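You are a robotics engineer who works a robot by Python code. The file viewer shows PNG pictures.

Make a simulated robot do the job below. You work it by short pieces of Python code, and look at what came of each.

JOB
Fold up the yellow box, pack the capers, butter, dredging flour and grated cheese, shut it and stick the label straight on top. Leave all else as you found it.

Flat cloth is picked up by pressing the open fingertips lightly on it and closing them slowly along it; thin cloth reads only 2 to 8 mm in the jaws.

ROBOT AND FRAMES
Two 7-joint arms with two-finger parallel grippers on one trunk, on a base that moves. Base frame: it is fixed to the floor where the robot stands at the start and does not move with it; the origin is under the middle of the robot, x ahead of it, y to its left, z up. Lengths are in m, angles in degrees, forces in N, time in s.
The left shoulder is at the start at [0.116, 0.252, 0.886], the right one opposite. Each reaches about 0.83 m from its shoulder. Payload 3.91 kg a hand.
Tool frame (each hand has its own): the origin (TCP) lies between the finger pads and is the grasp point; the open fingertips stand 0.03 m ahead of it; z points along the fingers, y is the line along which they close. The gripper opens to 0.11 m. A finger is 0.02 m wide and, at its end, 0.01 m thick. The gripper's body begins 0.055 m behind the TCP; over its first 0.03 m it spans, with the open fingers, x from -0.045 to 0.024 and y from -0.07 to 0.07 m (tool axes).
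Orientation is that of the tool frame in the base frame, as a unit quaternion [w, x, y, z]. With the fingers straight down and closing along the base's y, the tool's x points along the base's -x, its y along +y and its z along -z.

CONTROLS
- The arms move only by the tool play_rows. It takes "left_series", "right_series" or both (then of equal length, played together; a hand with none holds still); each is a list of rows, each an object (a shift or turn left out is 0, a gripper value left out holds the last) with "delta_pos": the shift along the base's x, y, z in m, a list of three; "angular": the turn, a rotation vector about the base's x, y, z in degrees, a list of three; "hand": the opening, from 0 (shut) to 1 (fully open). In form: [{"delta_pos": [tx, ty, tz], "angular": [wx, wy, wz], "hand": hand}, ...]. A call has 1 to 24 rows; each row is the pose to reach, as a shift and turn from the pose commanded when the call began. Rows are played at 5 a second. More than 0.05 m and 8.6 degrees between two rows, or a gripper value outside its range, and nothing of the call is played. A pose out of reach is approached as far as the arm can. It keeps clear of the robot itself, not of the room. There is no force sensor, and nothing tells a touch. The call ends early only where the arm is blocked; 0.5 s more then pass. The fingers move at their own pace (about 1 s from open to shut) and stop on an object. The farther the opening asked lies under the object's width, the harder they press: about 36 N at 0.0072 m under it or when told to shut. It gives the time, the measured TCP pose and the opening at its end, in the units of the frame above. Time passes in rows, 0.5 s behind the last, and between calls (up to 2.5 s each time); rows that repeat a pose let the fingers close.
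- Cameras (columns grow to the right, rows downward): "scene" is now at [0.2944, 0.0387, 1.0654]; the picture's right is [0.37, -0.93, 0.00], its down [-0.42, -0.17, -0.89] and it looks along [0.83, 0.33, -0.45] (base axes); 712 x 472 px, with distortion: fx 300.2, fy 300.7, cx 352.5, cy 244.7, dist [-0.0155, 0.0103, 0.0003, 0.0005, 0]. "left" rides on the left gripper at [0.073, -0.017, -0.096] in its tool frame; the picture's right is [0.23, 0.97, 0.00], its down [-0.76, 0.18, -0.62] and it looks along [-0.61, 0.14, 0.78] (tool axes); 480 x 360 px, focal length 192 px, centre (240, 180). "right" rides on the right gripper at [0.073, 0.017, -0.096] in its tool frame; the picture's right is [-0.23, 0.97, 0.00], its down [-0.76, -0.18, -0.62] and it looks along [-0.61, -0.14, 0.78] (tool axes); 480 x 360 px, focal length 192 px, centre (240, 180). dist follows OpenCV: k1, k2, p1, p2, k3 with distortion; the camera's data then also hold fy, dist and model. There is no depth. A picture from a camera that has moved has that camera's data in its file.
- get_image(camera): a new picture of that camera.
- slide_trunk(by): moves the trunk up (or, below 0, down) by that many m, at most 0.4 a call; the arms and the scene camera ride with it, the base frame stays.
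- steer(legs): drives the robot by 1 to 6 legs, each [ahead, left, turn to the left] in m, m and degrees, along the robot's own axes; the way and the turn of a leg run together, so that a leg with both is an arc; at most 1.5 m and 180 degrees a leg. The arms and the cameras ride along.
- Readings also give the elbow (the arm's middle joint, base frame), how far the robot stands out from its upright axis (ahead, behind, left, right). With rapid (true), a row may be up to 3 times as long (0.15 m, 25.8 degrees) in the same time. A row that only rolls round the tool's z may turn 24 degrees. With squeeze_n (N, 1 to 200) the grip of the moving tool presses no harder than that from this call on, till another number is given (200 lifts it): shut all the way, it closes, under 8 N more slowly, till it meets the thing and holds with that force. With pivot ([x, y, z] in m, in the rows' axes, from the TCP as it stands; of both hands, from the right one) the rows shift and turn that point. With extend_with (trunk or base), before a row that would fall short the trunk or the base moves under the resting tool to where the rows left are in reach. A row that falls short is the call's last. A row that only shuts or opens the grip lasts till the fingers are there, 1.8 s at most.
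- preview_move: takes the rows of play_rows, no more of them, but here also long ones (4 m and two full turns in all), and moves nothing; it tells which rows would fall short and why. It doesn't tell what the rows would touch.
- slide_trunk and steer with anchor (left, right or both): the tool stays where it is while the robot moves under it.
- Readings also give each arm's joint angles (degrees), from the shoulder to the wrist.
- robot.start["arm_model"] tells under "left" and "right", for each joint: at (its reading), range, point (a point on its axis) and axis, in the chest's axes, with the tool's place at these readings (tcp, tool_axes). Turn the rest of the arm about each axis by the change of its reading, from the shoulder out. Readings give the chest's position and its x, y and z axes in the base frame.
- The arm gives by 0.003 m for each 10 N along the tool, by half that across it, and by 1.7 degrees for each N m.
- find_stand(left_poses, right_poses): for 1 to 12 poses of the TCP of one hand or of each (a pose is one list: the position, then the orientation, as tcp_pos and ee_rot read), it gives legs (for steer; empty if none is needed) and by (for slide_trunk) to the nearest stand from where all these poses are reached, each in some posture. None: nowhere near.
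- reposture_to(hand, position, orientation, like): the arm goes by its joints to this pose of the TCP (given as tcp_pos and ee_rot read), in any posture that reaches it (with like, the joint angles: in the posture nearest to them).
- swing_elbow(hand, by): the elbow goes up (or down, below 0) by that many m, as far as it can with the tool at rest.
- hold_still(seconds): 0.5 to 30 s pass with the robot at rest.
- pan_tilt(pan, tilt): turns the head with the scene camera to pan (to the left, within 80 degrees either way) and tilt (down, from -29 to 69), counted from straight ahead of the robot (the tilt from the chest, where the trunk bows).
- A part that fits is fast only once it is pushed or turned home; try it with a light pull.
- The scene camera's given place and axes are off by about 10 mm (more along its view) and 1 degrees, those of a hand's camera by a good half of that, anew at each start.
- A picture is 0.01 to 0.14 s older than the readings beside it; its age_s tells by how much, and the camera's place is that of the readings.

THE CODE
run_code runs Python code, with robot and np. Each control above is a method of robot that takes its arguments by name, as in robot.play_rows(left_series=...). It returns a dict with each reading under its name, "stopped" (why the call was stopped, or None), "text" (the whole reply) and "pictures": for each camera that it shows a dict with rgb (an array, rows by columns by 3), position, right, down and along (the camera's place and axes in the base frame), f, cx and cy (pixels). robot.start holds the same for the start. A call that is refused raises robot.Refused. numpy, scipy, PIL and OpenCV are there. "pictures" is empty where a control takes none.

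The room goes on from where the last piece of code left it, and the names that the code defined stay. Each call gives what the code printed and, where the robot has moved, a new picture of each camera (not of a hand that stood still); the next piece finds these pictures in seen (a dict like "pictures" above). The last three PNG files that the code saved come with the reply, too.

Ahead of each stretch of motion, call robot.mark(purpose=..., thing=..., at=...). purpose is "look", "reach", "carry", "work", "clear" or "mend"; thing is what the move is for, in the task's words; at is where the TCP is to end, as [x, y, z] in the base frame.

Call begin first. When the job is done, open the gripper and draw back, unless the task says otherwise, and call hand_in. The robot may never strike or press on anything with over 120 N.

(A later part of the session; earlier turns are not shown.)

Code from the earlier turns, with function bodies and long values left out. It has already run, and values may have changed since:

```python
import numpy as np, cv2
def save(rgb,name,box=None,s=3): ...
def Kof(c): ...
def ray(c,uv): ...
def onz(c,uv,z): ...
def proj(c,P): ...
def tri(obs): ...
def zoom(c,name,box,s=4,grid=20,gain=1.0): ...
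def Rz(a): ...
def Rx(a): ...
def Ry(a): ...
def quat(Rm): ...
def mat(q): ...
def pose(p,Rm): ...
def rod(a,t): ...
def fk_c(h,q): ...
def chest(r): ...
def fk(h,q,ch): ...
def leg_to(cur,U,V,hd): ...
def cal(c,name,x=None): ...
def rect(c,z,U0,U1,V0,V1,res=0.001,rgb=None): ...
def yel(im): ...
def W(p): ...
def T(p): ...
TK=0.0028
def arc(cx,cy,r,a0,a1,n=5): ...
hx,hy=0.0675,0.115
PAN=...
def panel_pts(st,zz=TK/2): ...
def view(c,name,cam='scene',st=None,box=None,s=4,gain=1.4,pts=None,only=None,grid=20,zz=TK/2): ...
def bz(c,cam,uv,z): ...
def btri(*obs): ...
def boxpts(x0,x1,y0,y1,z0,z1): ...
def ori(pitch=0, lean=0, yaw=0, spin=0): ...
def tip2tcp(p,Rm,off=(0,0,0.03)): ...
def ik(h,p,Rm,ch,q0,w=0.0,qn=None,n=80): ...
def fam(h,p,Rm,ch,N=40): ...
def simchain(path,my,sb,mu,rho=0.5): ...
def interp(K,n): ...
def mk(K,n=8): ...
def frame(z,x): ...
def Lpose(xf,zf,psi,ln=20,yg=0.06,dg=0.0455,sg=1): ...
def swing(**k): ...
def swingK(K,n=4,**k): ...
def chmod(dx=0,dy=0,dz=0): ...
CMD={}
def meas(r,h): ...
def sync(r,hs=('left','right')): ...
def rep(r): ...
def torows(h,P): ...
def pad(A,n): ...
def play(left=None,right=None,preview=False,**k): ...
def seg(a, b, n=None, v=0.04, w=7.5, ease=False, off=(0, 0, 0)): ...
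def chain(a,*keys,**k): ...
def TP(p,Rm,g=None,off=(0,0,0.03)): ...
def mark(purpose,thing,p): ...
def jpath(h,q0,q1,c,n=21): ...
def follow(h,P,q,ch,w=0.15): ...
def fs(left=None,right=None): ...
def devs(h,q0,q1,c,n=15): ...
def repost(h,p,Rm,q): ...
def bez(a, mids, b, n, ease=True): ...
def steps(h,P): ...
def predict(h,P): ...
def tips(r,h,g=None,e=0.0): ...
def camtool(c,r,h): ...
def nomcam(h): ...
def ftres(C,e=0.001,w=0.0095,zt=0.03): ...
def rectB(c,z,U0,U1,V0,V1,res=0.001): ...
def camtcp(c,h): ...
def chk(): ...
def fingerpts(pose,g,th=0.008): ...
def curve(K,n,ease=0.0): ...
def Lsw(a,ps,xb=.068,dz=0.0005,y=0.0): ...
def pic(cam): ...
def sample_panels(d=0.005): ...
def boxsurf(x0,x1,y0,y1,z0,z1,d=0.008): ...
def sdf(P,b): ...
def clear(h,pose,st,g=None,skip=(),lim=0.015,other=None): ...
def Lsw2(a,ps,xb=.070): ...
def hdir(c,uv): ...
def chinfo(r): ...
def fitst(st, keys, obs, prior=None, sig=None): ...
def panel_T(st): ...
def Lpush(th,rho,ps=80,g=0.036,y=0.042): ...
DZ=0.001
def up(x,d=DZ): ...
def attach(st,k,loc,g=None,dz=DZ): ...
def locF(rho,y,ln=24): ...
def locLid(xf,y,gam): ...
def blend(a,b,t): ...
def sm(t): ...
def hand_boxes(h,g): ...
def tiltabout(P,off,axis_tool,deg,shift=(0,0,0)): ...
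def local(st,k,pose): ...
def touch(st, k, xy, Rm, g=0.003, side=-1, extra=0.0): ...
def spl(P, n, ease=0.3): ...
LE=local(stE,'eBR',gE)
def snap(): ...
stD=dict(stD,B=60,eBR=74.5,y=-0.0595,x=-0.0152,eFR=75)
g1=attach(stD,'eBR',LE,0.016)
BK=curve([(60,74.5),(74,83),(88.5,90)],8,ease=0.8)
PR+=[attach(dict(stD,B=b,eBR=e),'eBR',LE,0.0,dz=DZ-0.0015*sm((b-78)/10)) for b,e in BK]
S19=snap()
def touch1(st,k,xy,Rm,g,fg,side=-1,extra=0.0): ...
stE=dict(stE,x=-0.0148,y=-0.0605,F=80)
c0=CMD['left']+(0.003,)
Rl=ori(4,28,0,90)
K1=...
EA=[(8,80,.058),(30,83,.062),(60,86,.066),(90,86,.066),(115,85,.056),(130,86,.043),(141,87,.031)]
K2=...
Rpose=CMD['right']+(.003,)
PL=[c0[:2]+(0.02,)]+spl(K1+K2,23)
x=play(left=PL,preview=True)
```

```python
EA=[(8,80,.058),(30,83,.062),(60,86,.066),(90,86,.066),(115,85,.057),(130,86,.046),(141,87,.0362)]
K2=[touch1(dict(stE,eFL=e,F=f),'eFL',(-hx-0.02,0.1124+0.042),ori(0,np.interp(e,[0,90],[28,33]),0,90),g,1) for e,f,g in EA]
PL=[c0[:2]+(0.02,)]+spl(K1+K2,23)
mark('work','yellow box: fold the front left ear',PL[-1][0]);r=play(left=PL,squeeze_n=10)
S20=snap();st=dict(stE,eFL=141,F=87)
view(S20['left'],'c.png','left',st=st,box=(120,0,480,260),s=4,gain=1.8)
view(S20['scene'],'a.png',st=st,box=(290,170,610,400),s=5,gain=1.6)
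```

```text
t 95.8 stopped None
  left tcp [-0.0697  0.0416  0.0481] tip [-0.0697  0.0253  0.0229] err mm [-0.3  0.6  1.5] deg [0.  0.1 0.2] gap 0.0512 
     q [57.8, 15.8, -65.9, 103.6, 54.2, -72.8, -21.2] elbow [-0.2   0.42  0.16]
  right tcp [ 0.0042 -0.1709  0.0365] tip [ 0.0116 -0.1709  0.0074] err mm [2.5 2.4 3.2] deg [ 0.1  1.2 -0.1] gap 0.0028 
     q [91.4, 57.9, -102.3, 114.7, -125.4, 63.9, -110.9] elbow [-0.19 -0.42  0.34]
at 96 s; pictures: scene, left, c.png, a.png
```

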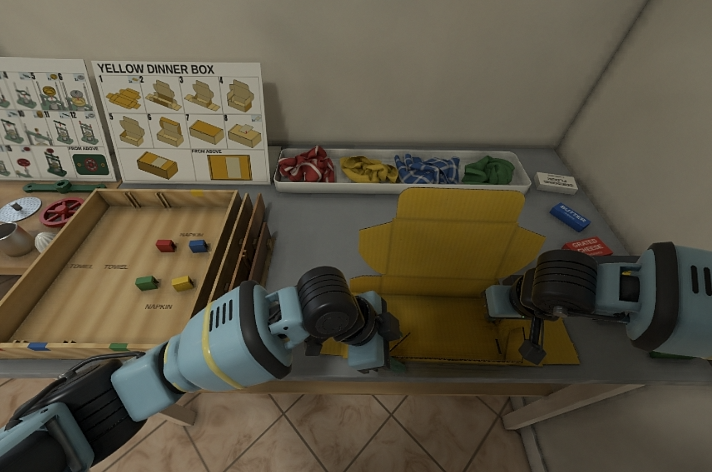

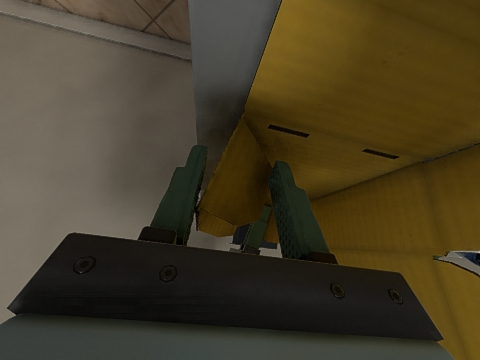

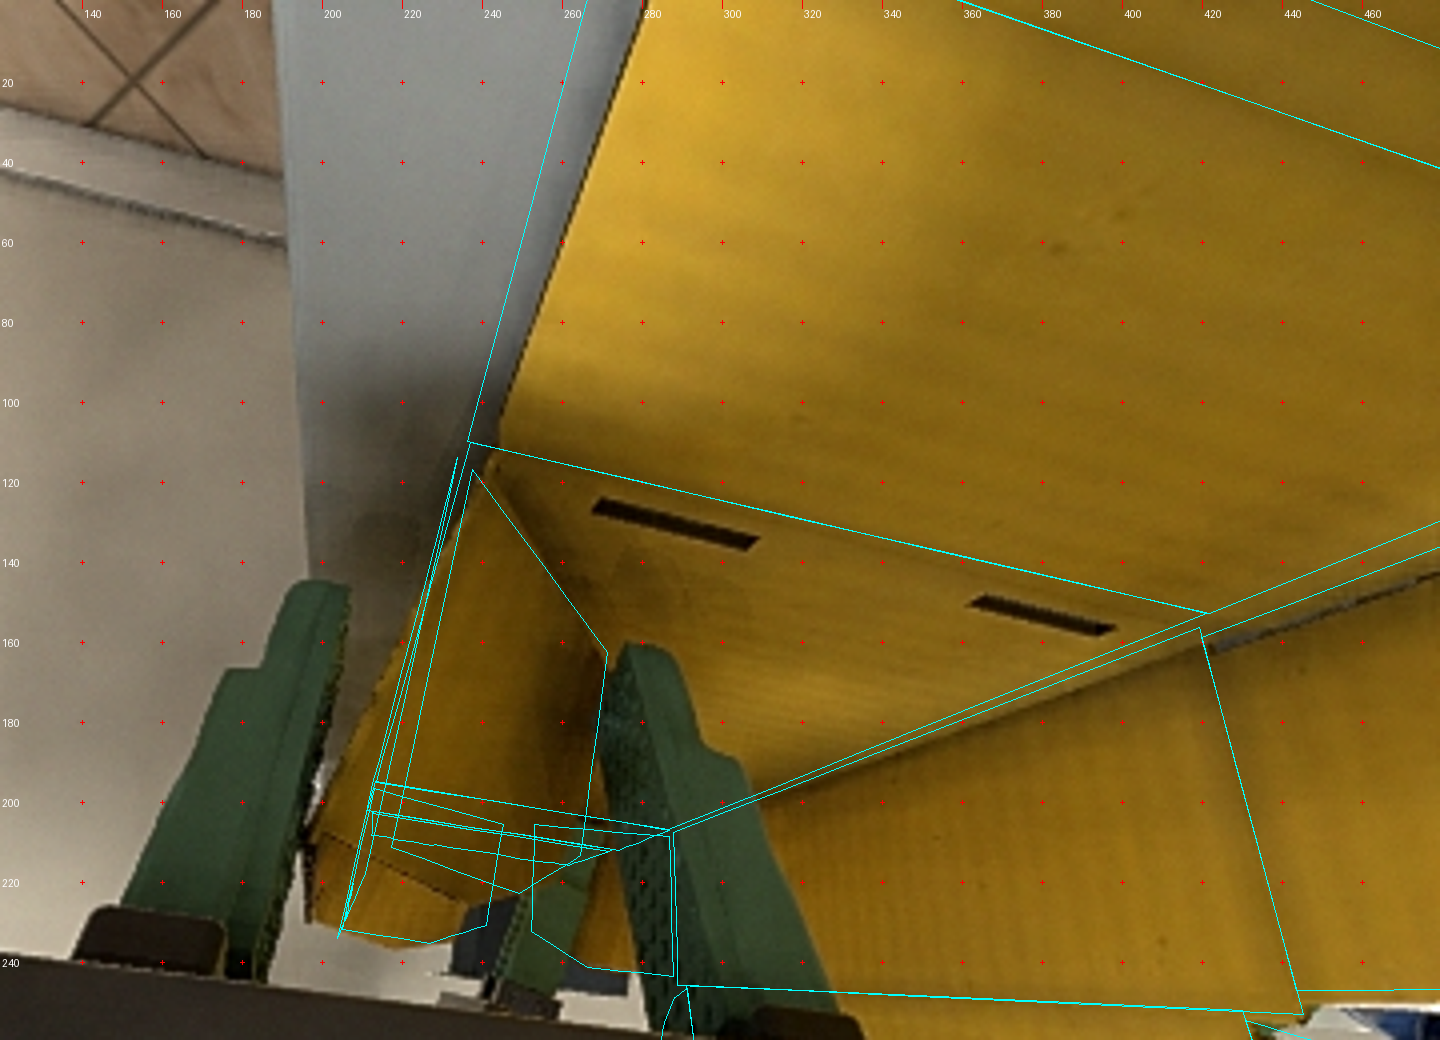

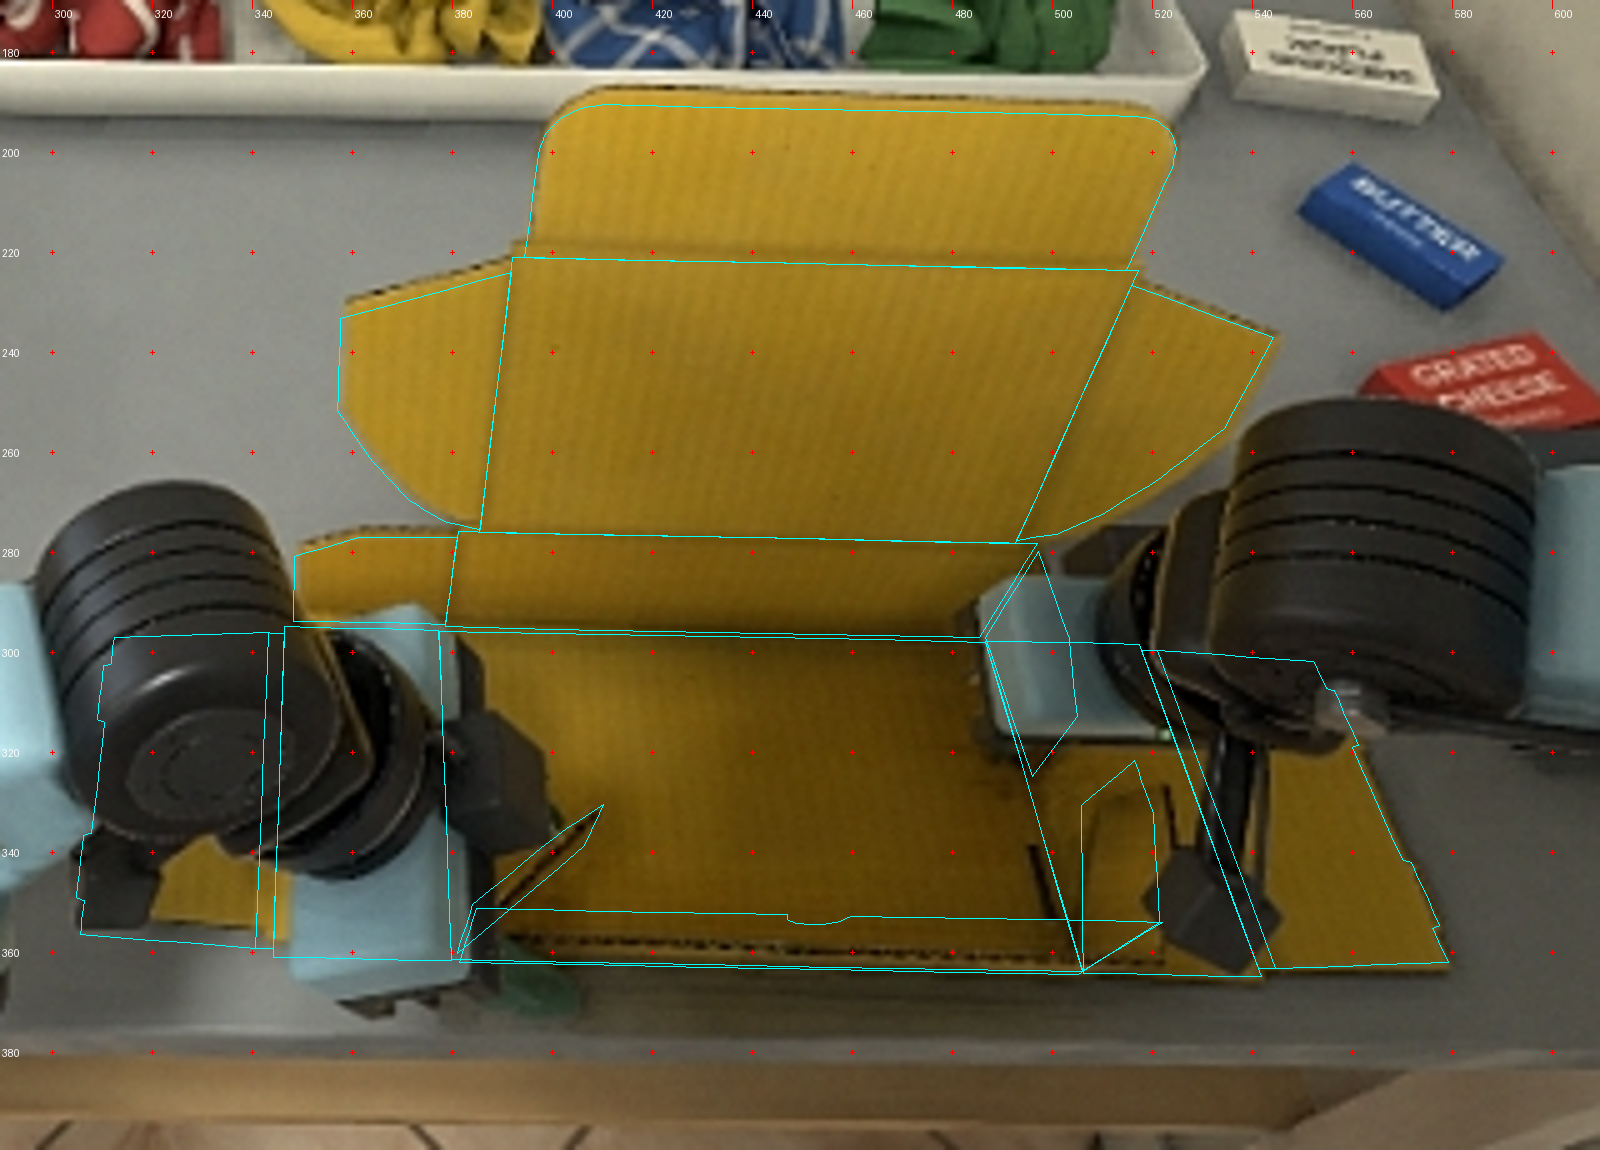

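```python
zoom(S20['left'],'c.png',(180,100,320,250),10,gain=2.6,grid=10)
zoom(S20['scene'],'a.png',(370,310,450,380),14,gain=2.4,grid=10)
s,l=S20['scene'],S20['left']
st20=fitst(dict(stE,eFL=135,F=78),['x','y','yaw','F'],[(l,'left','base',(-.036,.1095,TK),(288.5,130.3)),(l,'left','base',(.036,.1095,TK),(380,153.3)),(l,'left','F',(-.1328,.1124),(196,207)),(s,'scene','iR',(-.0615,-.251,TK),(579,363.3)),(s,'scene','iR',(.0615,-.251,TK),(552.5,302)),(s,'scene','dL',(.237,.1605),(358.7,229.5)),(s,'scene','F',(-.1328,-.1124),(522,362))])
```

```text
{'x': -0.0113, 'y': -0.0615, 'yaw': -1.1, 'F': 74.2} [1.1, -0.3, 1.2, -1.4, -1.1, 3.0, 0.8, -0.7, 1.5, 0.1, 0.6, 0.8, 1.5, 0.6]
at 96 s; pictures: c.png, a.png
```

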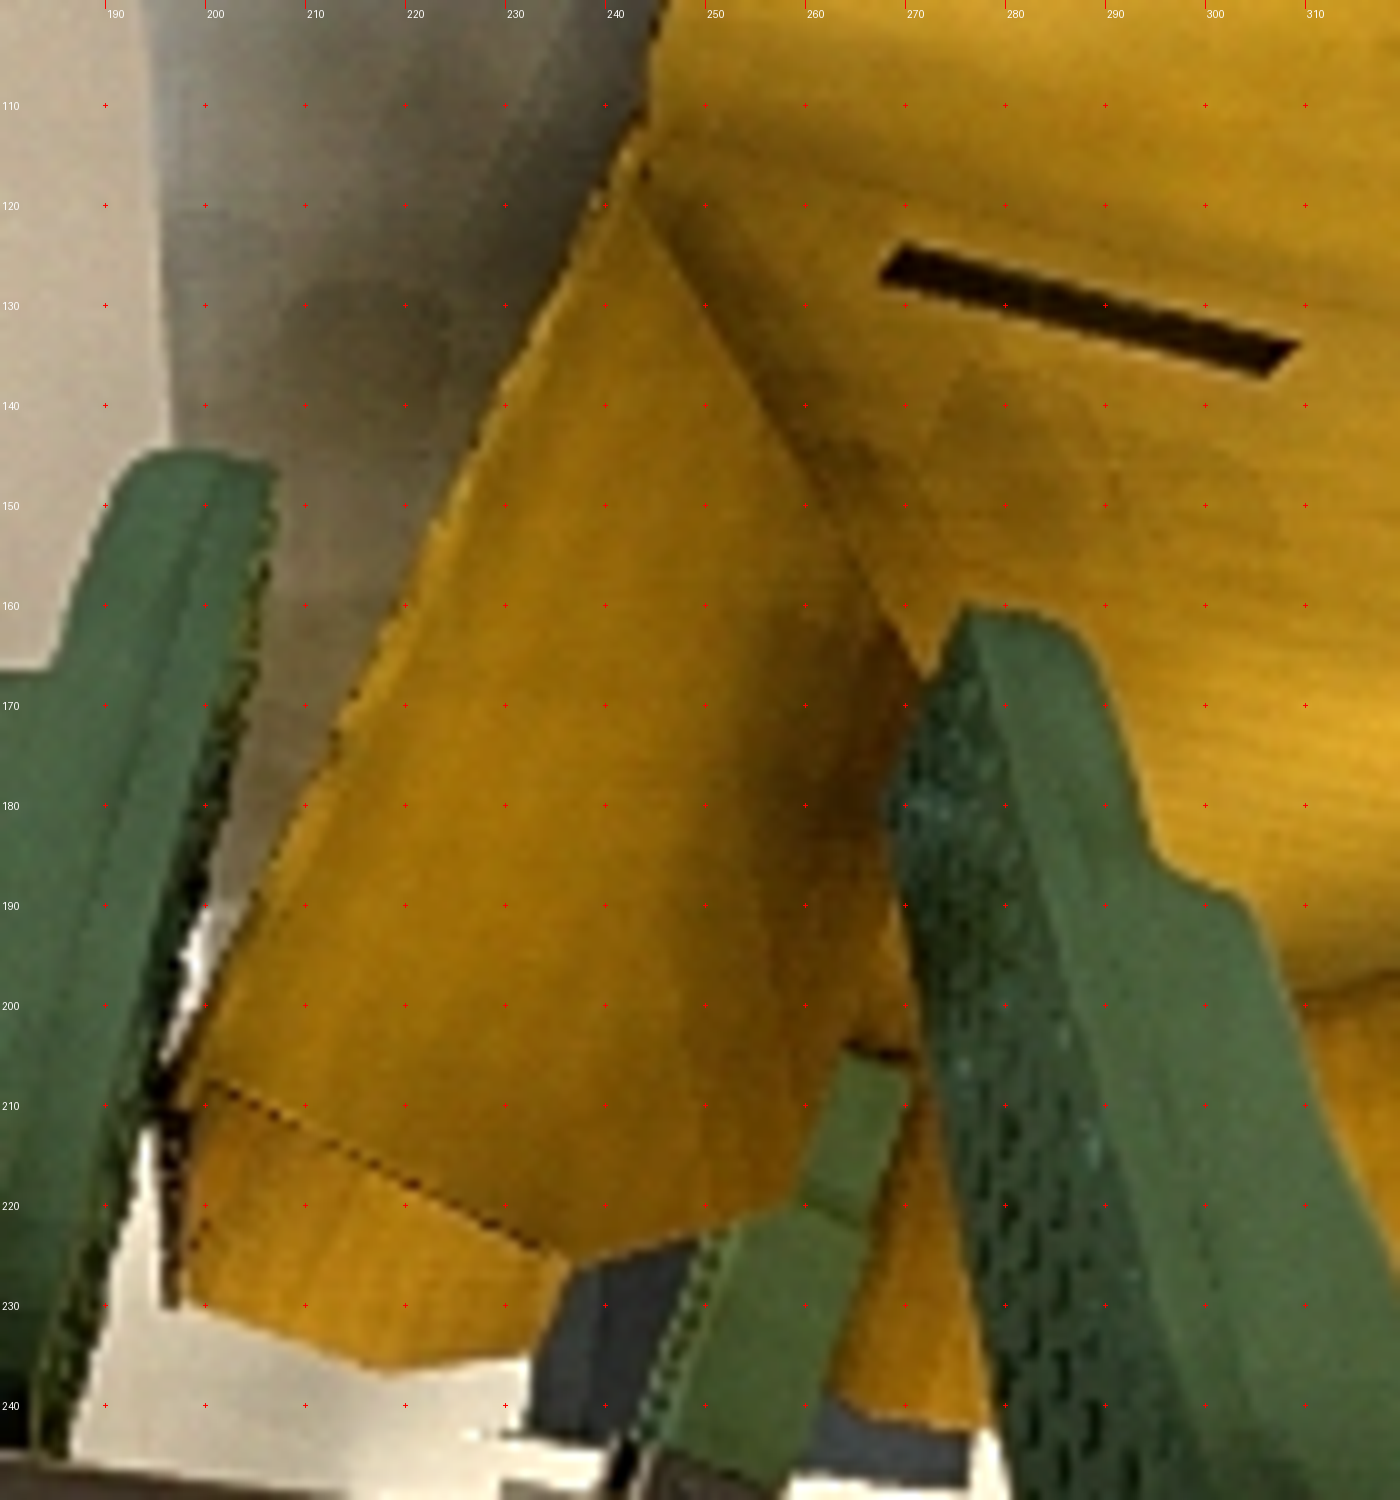

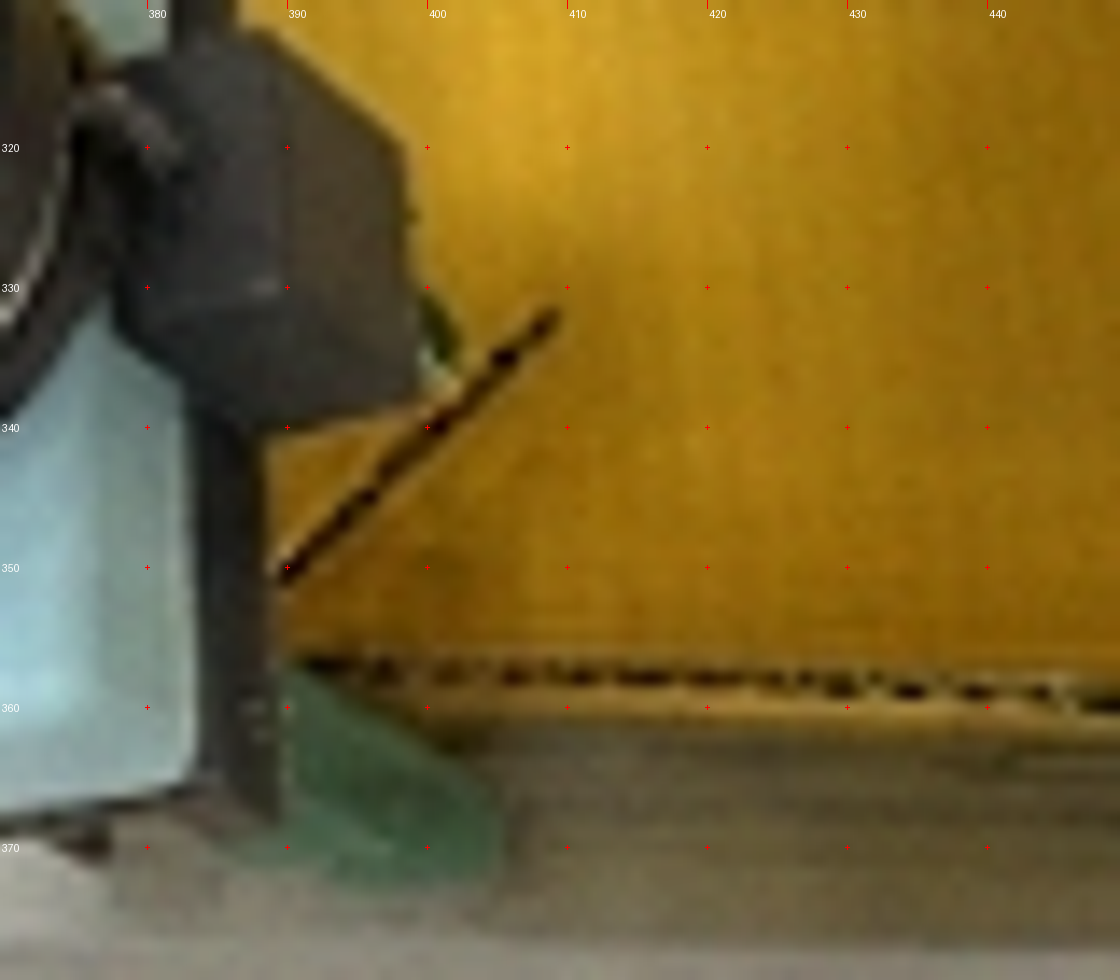

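```python
S21=snap()
import inspect
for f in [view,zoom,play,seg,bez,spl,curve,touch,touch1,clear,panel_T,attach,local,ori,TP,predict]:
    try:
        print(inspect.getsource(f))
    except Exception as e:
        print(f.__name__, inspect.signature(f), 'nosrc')
print(CMD)
print(st20)
print(PAN)
```

```text
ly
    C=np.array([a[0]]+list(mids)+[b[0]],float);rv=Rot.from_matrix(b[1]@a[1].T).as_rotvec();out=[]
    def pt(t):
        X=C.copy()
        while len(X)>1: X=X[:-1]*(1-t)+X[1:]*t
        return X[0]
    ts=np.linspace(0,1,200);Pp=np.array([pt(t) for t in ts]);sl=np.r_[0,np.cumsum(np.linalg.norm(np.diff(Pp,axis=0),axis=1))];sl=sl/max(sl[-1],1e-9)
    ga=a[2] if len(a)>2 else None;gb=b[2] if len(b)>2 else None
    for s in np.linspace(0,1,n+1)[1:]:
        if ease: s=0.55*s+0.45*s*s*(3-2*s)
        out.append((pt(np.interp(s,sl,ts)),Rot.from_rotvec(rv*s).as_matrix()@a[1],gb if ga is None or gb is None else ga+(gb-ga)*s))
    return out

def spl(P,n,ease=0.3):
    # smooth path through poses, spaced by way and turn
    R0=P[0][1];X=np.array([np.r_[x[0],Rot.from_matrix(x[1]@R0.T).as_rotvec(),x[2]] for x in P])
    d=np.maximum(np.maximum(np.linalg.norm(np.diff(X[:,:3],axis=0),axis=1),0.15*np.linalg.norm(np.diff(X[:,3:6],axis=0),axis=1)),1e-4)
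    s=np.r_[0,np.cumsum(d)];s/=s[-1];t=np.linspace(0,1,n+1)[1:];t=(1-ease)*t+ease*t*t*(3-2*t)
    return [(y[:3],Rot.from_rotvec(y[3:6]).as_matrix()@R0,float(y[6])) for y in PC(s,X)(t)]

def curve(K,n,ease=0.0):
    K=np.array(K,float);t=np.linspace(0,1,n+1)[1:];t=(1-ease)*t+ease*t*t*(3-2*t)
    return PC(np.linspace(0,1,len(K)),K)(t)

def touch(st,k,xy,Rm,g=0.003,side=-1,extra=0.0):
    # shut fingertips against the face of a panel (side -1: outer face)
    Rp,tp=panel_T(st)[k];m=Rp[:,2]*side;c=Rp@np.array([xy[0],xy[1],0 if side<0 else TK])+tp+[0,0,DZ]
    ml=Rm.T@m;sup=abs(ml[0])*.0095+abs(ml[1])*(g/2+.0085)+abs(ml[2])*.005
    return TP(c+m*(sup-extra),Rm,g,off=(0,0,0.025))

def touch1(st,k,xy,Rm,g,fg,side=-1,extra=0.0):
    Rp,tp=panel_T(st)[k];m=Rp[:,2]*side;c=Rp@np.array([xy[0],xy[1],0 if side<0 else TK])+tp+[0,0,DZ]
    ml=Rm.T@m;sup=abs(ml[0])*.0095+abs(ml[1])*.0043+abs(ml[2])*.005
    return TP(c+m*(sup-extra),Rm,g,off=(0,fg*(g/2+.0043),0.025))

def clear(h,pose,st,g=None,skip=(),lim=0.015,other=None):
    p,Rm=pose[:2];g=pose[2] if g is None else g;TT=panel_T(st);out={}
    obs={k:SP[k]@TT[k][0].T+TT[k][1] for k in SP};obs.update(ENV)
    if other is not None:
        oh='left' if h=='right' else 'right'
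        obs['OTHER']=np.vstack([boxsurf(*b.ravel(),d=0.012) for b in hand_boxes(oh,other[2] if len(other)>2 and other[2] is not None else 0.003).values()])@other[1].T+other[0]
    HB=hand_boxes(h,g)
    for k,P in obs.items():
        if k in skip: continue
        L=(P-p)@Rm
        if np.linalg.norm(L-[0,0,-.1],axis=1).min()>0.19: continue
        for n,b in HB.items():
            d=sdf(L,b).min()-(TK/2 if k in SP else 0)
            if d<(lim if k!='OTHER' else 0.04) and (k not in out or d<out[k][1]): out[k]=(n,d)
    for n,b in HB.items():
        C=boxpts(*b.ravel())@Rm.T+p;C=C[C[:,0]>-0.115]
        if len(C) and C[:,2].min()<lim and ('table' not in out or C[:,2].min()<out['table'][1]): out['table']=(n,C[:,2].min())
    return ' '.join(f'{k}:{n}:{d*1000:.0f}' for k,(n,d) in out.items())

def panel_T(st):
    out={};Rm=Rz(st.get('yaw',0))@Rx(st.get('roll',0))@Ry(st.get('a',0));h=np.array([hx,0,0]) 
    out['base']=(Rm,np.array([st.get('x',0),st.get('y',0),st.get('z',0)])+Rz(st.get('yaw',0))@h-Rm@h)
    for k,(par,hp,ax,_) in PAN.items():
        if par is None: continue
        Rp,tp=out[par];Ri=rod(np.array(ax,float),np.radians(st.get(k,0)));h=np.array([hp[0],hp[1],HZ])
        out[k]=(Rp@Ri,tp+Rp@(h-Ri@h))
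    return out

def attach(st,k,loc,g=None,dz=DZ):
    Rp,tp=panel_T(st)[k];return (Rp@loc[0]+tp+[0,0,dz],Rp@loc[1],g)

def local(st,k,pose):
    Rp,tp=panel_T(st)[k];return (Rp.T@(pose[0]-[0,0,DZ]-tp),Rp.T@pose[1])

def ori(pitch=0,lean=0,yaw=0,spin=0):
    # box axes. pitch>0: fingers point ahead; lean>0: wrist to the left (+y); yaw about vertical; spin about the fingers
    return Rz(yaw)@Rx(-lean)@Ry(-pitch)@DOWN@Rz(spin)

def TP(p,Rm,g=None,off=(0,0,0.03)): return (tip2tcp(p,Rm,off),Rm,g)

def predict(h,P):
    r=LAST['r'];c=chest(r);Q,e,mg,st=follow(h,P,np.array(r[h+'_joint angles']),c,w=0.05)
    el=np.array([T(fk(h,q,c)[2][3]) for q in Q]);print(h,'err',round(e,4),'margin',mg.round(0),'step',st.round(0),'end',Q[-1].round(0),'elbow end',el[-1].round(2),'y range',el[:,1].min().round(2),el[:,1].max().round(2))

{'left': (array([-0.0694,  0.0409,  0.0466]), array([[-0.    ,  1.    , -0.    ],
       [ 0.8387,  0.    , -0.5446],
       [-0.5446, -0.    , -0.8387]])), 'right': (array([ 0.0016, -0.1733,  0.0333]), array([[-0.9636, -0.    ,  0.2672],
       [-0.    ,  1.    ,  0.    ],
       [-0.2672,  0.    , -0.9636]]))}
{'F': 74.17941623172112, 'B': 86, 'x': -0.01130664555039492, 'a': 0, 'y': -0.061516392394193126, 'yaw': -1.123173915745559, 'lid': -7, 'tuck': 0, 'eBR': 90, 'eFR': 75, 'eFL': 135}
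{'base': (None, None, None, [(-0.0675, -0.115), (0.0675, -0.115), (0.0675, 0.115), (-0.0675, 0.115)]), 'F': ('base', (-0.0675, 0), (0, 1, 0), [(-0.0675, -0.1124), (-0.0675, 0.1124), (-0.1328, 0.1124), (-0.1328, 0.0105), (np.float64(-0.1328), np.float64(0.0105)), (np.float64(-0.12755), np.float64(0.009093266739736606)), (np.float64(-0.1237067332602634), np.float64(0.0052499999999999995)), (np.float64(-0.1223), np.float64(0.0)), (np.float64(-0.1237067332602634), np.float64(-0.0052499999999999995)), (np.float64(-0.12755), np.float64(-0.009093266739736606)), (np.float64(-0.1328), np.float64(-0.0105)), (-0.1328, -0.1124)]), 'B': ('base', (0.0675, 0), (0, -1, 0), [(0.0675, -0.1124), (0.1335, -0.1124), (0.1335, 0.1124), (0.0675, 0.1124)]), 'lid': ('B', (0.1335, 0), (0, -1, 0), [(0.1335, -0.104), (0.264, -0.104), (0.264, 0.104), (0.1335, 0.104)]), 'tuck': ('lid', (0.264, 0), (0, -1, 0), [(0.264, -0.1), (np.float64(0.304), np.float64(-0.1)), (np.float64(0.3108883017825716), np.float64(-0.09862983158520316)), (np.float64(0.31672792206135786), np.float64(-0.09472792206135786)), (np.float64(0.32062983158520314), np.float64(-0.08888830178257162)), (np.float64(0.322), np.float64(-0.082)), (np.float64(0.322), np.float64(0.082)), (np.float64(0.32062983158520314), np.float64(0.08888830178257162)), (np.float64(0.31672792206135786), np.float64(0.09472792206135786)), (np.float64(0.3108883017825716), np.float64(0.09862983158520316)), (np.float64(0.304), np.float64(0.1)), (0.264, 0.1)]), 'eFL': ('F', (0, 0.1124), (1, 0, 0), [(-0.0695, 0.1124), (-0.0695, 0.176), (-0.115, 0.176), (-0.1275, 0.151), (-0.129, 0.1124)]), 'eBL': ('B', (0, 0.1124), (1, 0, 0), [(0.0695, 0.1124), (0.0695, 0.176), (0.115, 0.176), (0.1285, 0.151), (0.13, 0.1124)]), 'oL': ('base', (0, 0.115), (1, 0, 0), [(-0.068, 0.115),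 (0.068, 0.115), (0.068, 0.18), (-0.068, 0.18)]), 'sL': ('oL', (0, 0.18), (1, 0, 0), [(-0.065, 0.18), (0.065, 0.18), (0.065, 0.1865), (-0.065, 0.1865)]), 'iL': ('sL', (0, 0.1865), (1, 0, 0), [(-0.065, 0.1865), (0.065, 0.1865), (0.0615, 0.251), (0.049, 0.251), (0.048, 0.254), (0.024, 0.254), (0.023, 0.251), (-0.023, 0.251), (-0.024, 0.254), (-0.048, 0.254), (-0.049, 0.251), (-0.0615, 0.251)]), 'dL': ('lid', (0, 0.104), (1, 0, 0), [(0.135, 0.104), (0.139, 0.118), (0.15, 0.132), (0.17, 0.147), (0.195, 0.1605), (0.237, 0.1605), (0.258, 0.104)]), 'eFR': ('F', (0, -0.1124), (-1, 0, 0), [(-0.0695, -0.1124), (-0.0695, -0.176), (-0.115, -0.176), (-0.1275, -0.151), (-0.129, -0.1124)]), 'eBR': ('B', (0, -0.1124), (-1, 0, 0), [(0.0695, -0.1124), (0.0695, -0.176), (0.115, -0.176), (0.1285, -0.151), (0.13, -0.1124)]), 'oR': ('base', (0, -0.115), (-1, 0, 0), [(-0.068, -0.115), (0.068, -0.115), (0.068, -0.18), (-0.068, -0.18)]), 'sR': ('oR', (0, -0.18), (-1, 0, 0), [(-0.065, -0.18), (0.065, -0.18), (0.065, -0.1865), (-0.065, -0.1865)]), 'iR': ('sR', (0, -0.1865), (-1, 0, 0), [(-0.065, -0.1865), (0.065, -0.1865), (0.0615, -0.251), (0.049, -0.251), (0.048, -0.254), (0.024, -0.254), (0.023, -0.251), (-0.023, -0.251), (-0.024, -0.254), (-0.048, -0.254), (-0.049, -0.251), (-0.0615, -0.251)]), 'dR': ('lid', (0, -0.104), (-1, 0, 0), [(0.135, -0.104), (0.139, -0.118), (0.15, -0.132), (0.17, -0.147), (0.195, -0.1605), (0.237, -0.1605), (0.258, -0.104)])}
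at 96 s; pictures: none, as the robot has not moved
```

```python
view(S21['scene'],'a.png','scene',st20,box=(200,100,600,400),s=3,gain=1.2)
view(S21['left'],'b.png','left',st20,s=2.4,gain=1.2)
view(S21['right'],'c.png','right',st20,s=2.4,gain=1.2)
print(hand_boxes('left',0.05))
```

```text
{'f-tip': array([[-0.0097,  0.0097],
       [-0.0345, -0.025 ],
       [ 0.008 ,  0.03  ]]), 'f-': array([[-0.0105,  0.0105],
       [-0.04  , -0.025 ],
       [-0.045 ,  0.008 ]]), 'f-car': array([[-0.018,  0.018],
       [-0.041, -0.025],
       [-0.075, -0.043]]), 'f+tip': array([[-0.0097,  0.0097],
       [ 0.025 ,  0.0345],
       [ 0.008 ,  0.03  ]]), 'f+': array([[-0.0105,  0.0105],
       [ 0.025 ,  0.04  ],
       [-0.045 ,  0.008 ]]), 'f+car': array([[-0.018,  0.018],
       [ 0.025,  0.041],
       [-0.075, -0.043]]), 'rail': array([[-0.045,  0.024],
       [-0.058,  0.058],
       [-0.08 , -0.055]]), 'house': array([[-0.045,  0.026],
       [-0.058,  0.058],
       [-0.113, -0.08 ]]), 'wrist': array([[-0.04 ,  0.04 ],
       [-0.04 ,  0.04 ],
       [-0.235, -0.113]]), 'cam': array([[ 0.058,  0.105],
       [-0.037,  0.003],
       [-0.13 , -0.082]]), 'brk': array([[ 0.02,  0.07],
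       [-0.02,  0.02],
       [-0.14, -0.11]]), 'plug': array([[-0.066, -0.04 ],
       [-0.025,  0.025],
       [-0.165, -0.115]]), 'w2': array([[-0.055,  0.055],
       [-0.055,  0.055],
       [-0.245, -0.15 ]])}
at 96 s; pictures: a.png, b.png, c.png
```

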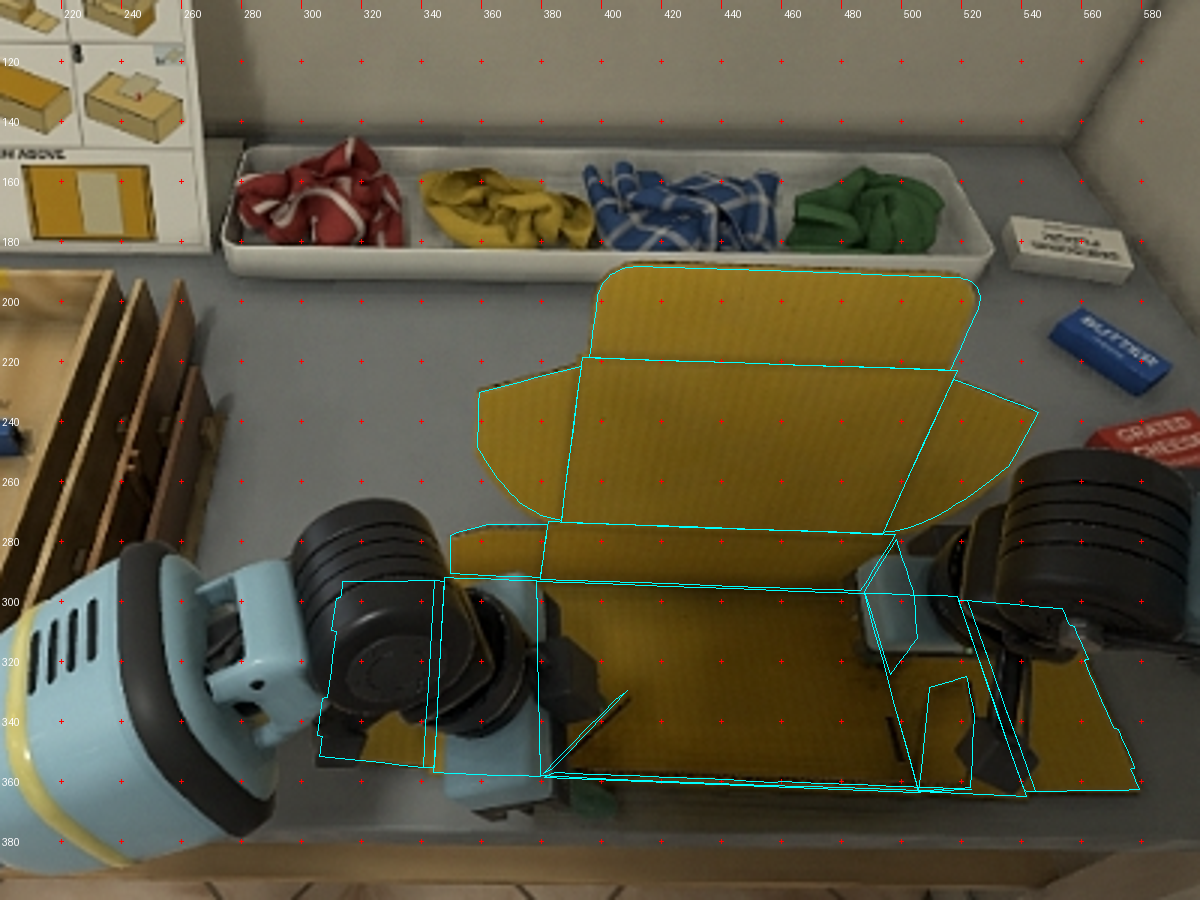

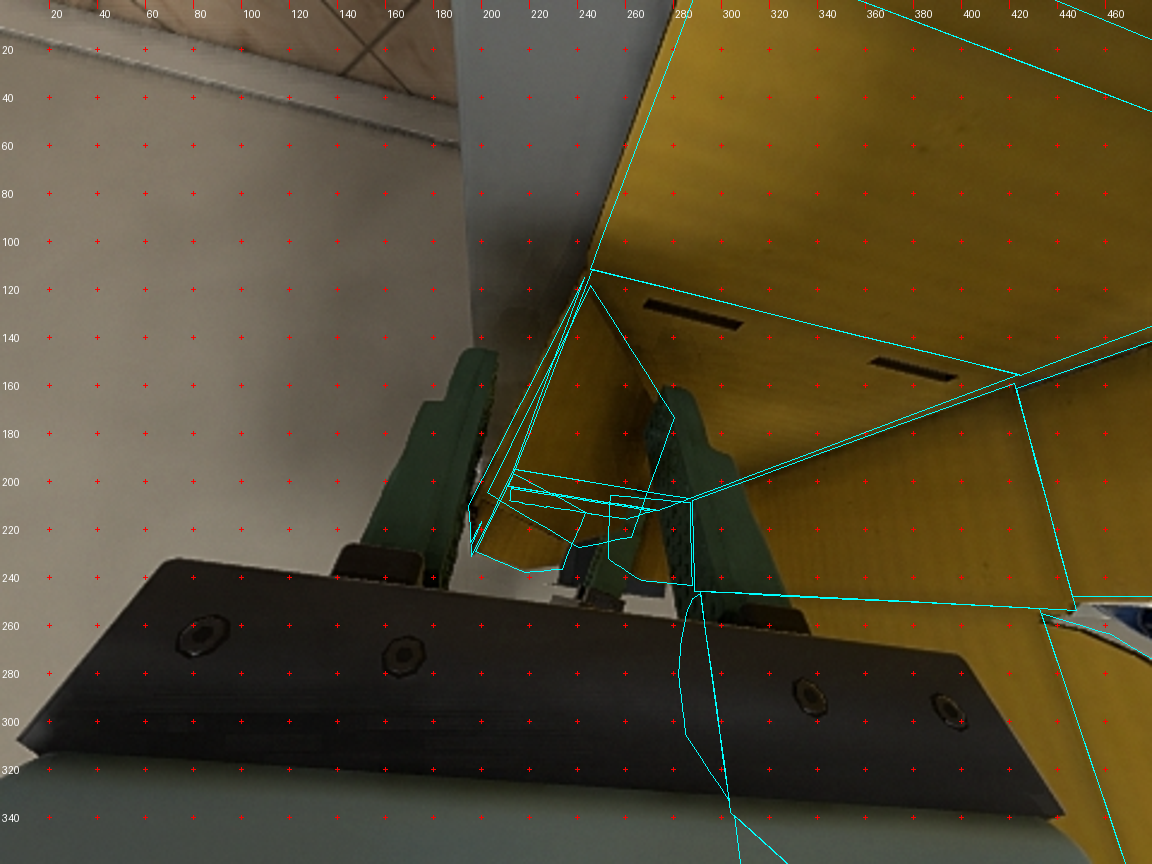

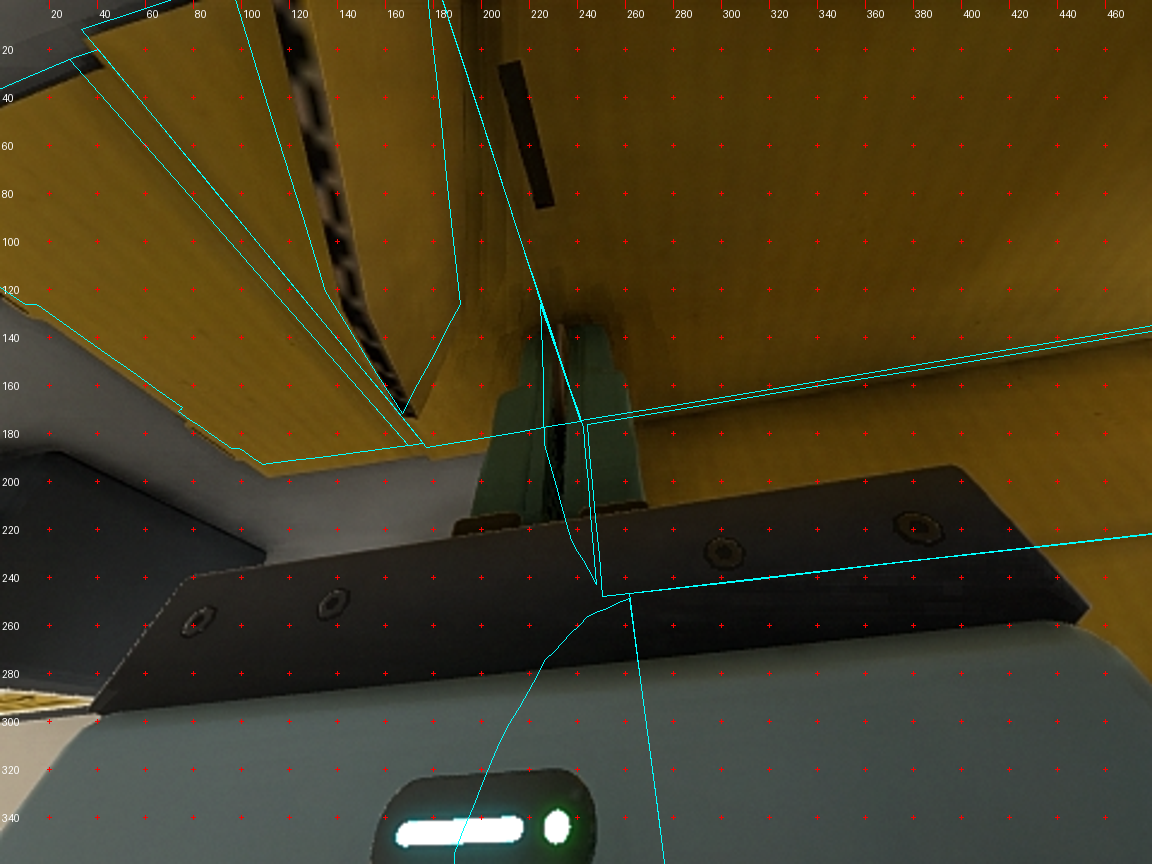

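```python
stA=dict(st20,F=81,eFL=76)
p0=(CMD['left'][0],CMD['left'][1],0.056)
R0=CMD['left'][1]
rel=[(np.array([-0.066,0.041,0.0466]),R0,0.070),(np.array([-0.054,0.041,0.0466]),R0,0.076),(np.array([-0.043,0.042,0.047]),R0,0.076)]
up=(np.array([-0.048,0.075,0.093]),ori(0,35,0,82),0.07)
def earpose(e):
    s=e/142
    Rm=ori(0+13*sm(s),41-6*sm(s),0,38-28*s)
    return touch(dict(stA,eBL=e),'eBL',(0.0675+0.03,0.1124+0.042),Rm,g=0.003)
e0=earpose(0)
mid=TP([0.035,0.135,0.078],ori(0,40,0,60),0.02)
pre=TP([0.080,0.122,0.048],ori(0,41,0,45),0.003)
trans=spl([rel[-1],up,mid,pre,e0],9,ease=0)
fold=[earpose(e) for e in (16,34,52,70,87,103,117,129,137,142)]
PL=rel+trans+fold
print(len(PL),steps('left',PL));predict('left',PL)
Rh=(CMD['right'][0],CMD['right'][1],0.003)
es=[0]*12+[16,34,52,70,87,103,117,129,137,142]
for i,(p,e) in enumerate(zip(PL,es)):
    print(i,(p[0]+p[1]@[0,0,.03]).round(3),round(p[2],3),clear('left',p,dict(stA,eBL=e),other=Rh))
```

```text
22 (np.float64(0.036), np.float64(8.4))
left err 0.0 margin [102.  38.  79.  36.  82.  43. 112.] step 10.0 end [ 64.  15. -67.  95.  48. -62.  60.] elbow end [-0.17  0.42  0.18] y range 0.42 0.5
0 [-0.066  0.025  0.021] 0.07 base:f+tip:13 F:f-:11 eFL:f+:1
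1 [-0.054  0.025  0.021] 0.076 base:f+tip:13 F:f-:2 eFL:f-:4
2 [-0.043  0.026  0.022] 0.076 base:f+tip:14 F:f-:-9 eFL:f-:-7
3 [-0.047  0.042  0.053] 0.074 F:f-tip:-6 eFL:f-tip:-3
4 [-0.048  0.059  0.069] 0.07 F:f-tip:4 eFL:f-tip:5
5 [-0.037  0.083  0.073] 0.06 
6 [-0.014  0.109  0.076] 0.046 
7 [0.014 0.129 0.077] 0.03 
8 [0.04  0.135 0.077] 0.018 
9 [0.07  0.129 0.061] 0.006 
10 [0.08  0.117 0.043] 0.003 eBL:f-tip:2
11 [0.078 0.088 0.029] 0.003 eBL:f-:-4 dL:rail:-5
12 [0.066 0.091 0.03 ] 0.003 eBL:f-:-2 dL:rail:1
13 [0.052 0.091 0.031] 0.003 eBL:f-tip:0 dL:rail:10
14 [0.039 0.085 0.031] 0.003 eBL:f-tip:1
15 [0.027 0.075 0.032] 0.003 eBL:f-tip:-0
16 [0.021 0.065 0.033] 0.003 eBL:f-tip:-0
17 [0.017 0.054 0.033] 0.003 eBL:f-tip:0
18 [0.017 0.043 0.033] 0.003 eBL:f-tip:0
19 [0.018 0.034 0.033] 0.003 eBL:f-tip:0
20 [0.021 0.028 0.033] 0.003 eBL:f-tip:-0
21 [0.023 0.024 0.032] 0.003 eBL:f-tip:0
at 96 s; pictures: none, as the robot has not moved
```

```python
def earpose(e):
    s=e/142
    Rm=ori(-3+16*sm(s),46-11*sm(s),0,42-32*s)
    v=0.042+0.014*(1-sm(min(e/70,1)))
    return touch(dict(stA,eBL=e),'eBL',(0.0675+0.03,0.1124+v),Rm,g=0.003)
e0=earpose(0)
mid=TP([0.03,0.135,0.078],ori(0,42,0,62),0.02)
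pre=TP([0.079,0.128,0.05],ori(-3,46,0,48),0.003)
e0b=(e0[0]+[0.003,0,0],e0[1],e0[2])
trans=spl([rel[-1],up,mid,pre,e0b],9,ease=0)
fold=[earpose(e) for e in (14,32,51,70,87,103,117,129,137,142)]
PL=rel+trans+fold
print(len(PL),steps('left',PL));predict('left',PL)
es=[0]*12+[14,32,51,70,87,103,117,129,137,142]
for i,(p,e) in enumerate(zip(PL,es)):
    print(i,(p[0]+p[1]@[0,0,.03]).round(3),round(p[2],3),clear('left',p,dict(stA,eBL=e),other=Rh))
```

```text
22 (np.float64(0.035), np.float64(7.7))
left err 0.0 margin [103.  38.  79.  36.  75.  43. 112.] step 12.0 end [ 64.  15. -67.  95.  48. -62.  60.] elbow end [-0.17  0.42  0.18] y range 0.42 0.51
0 [-0.066  0.025  0.021] 0.07 base:f+tip:13 F:f-:11 eFL:f+:1
1 [-0.054  0.025  0.021] 0.076 base:f+tip:13 F:f-:2 eFL:f-:4
2 [-0.043  0.026  0.022] 0.076 base:f+tip:14 F:f-:-9 eFL:f-:-7
3 [-0.047  0.041  0.052] 0.074 F:f-tip:-6 eFL:f-tip:-3
4 [-0.048  0.059  0.069] 0.07 F:f-tip:3 eFL:f-tip:5
5 [-0.039  0.082  0.072] 0.06 
6 [-0.017  0.108  0.075] 0.046 
7 [0.01  0.129 0.077] 0.03 
8 [0.035 0.135 0.078] 0.018 
9 [0.065 0.132 0.065] 0.007 
10 [0.079 0.127 0.047] 0.003 eBL:f-tip:10
11 [0.081 0.102 0.029] 0.003 eBL:f-:-1 dL:rail:13
12 [0.065 0.103 0.03 ] 0.003 eBL:f-tip:-0
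13 [0.049 0.098 0.031] 0.003 eBL:f-tip:0
14 [0.037 0.087 0.032] 0.003 eBL:f-tip:1
15 [0.027 0.075 0.032] 0.003 eBL:f-tip:-1
16 [0.02  0.064 0.033] 0.003 eBL:f-tip:-0
17 [0.017 0.054 0.033] 0.003 eBL:f-tip:-0
18 [0.017 0.043 0.033] 0.003 eBL:f-tip:0
19 [0.018 0.034 0.033] 0.003 eBL:f-tip:0
20 [0.021 0.028 0.033] 0.003 eBL:f-tip:-0
21 [0.023 0.024 0.032] 0.003 eBL:f-tip:0
at 96 s; pictures: none, as the robot has not moved
```

```python
mark('work','yellow box: left back ear',PL[-1][0])
r=play(left=PL)
S22=snap()
st22=dict(stA,eBL=142)
view(S22['scene'],'a.png','scene',st22,box=(280,160,600,400),s=3.6,gain=1.3)
view(S22['left'],'b.png','left',st22,s=2.4,gain=1.3)
```

```text
t 100.9 stopped None
  left tcp [0.0147 0.0412 0.0571] tip [0.0216 0.0246 0.0331] err mm [-1.1  0.1  0.7] deg [ 0.3 -0.1  0.3] gap 0.0296 
     q [53.3, 9.5, -53.8, 95.9, 41.1, -71.6, 50.7] elbow [-0.21  0.39  0.14]
  right tcp [ 0.0039 -0.1733  0.0366] tip [ 0.0117 -0.1734  0.0076] err mm [2.3 0.  3.3] deg [-0.1  0.4 -0.8] gap 0.0028 
     q [91.1, 58.1, -102.3, 115.0, -126.6, 63.8, -109.6] elbow [-0.2  -0.42  0.34]
at 101 s; pictures: scene, left, a.png, b.png
```

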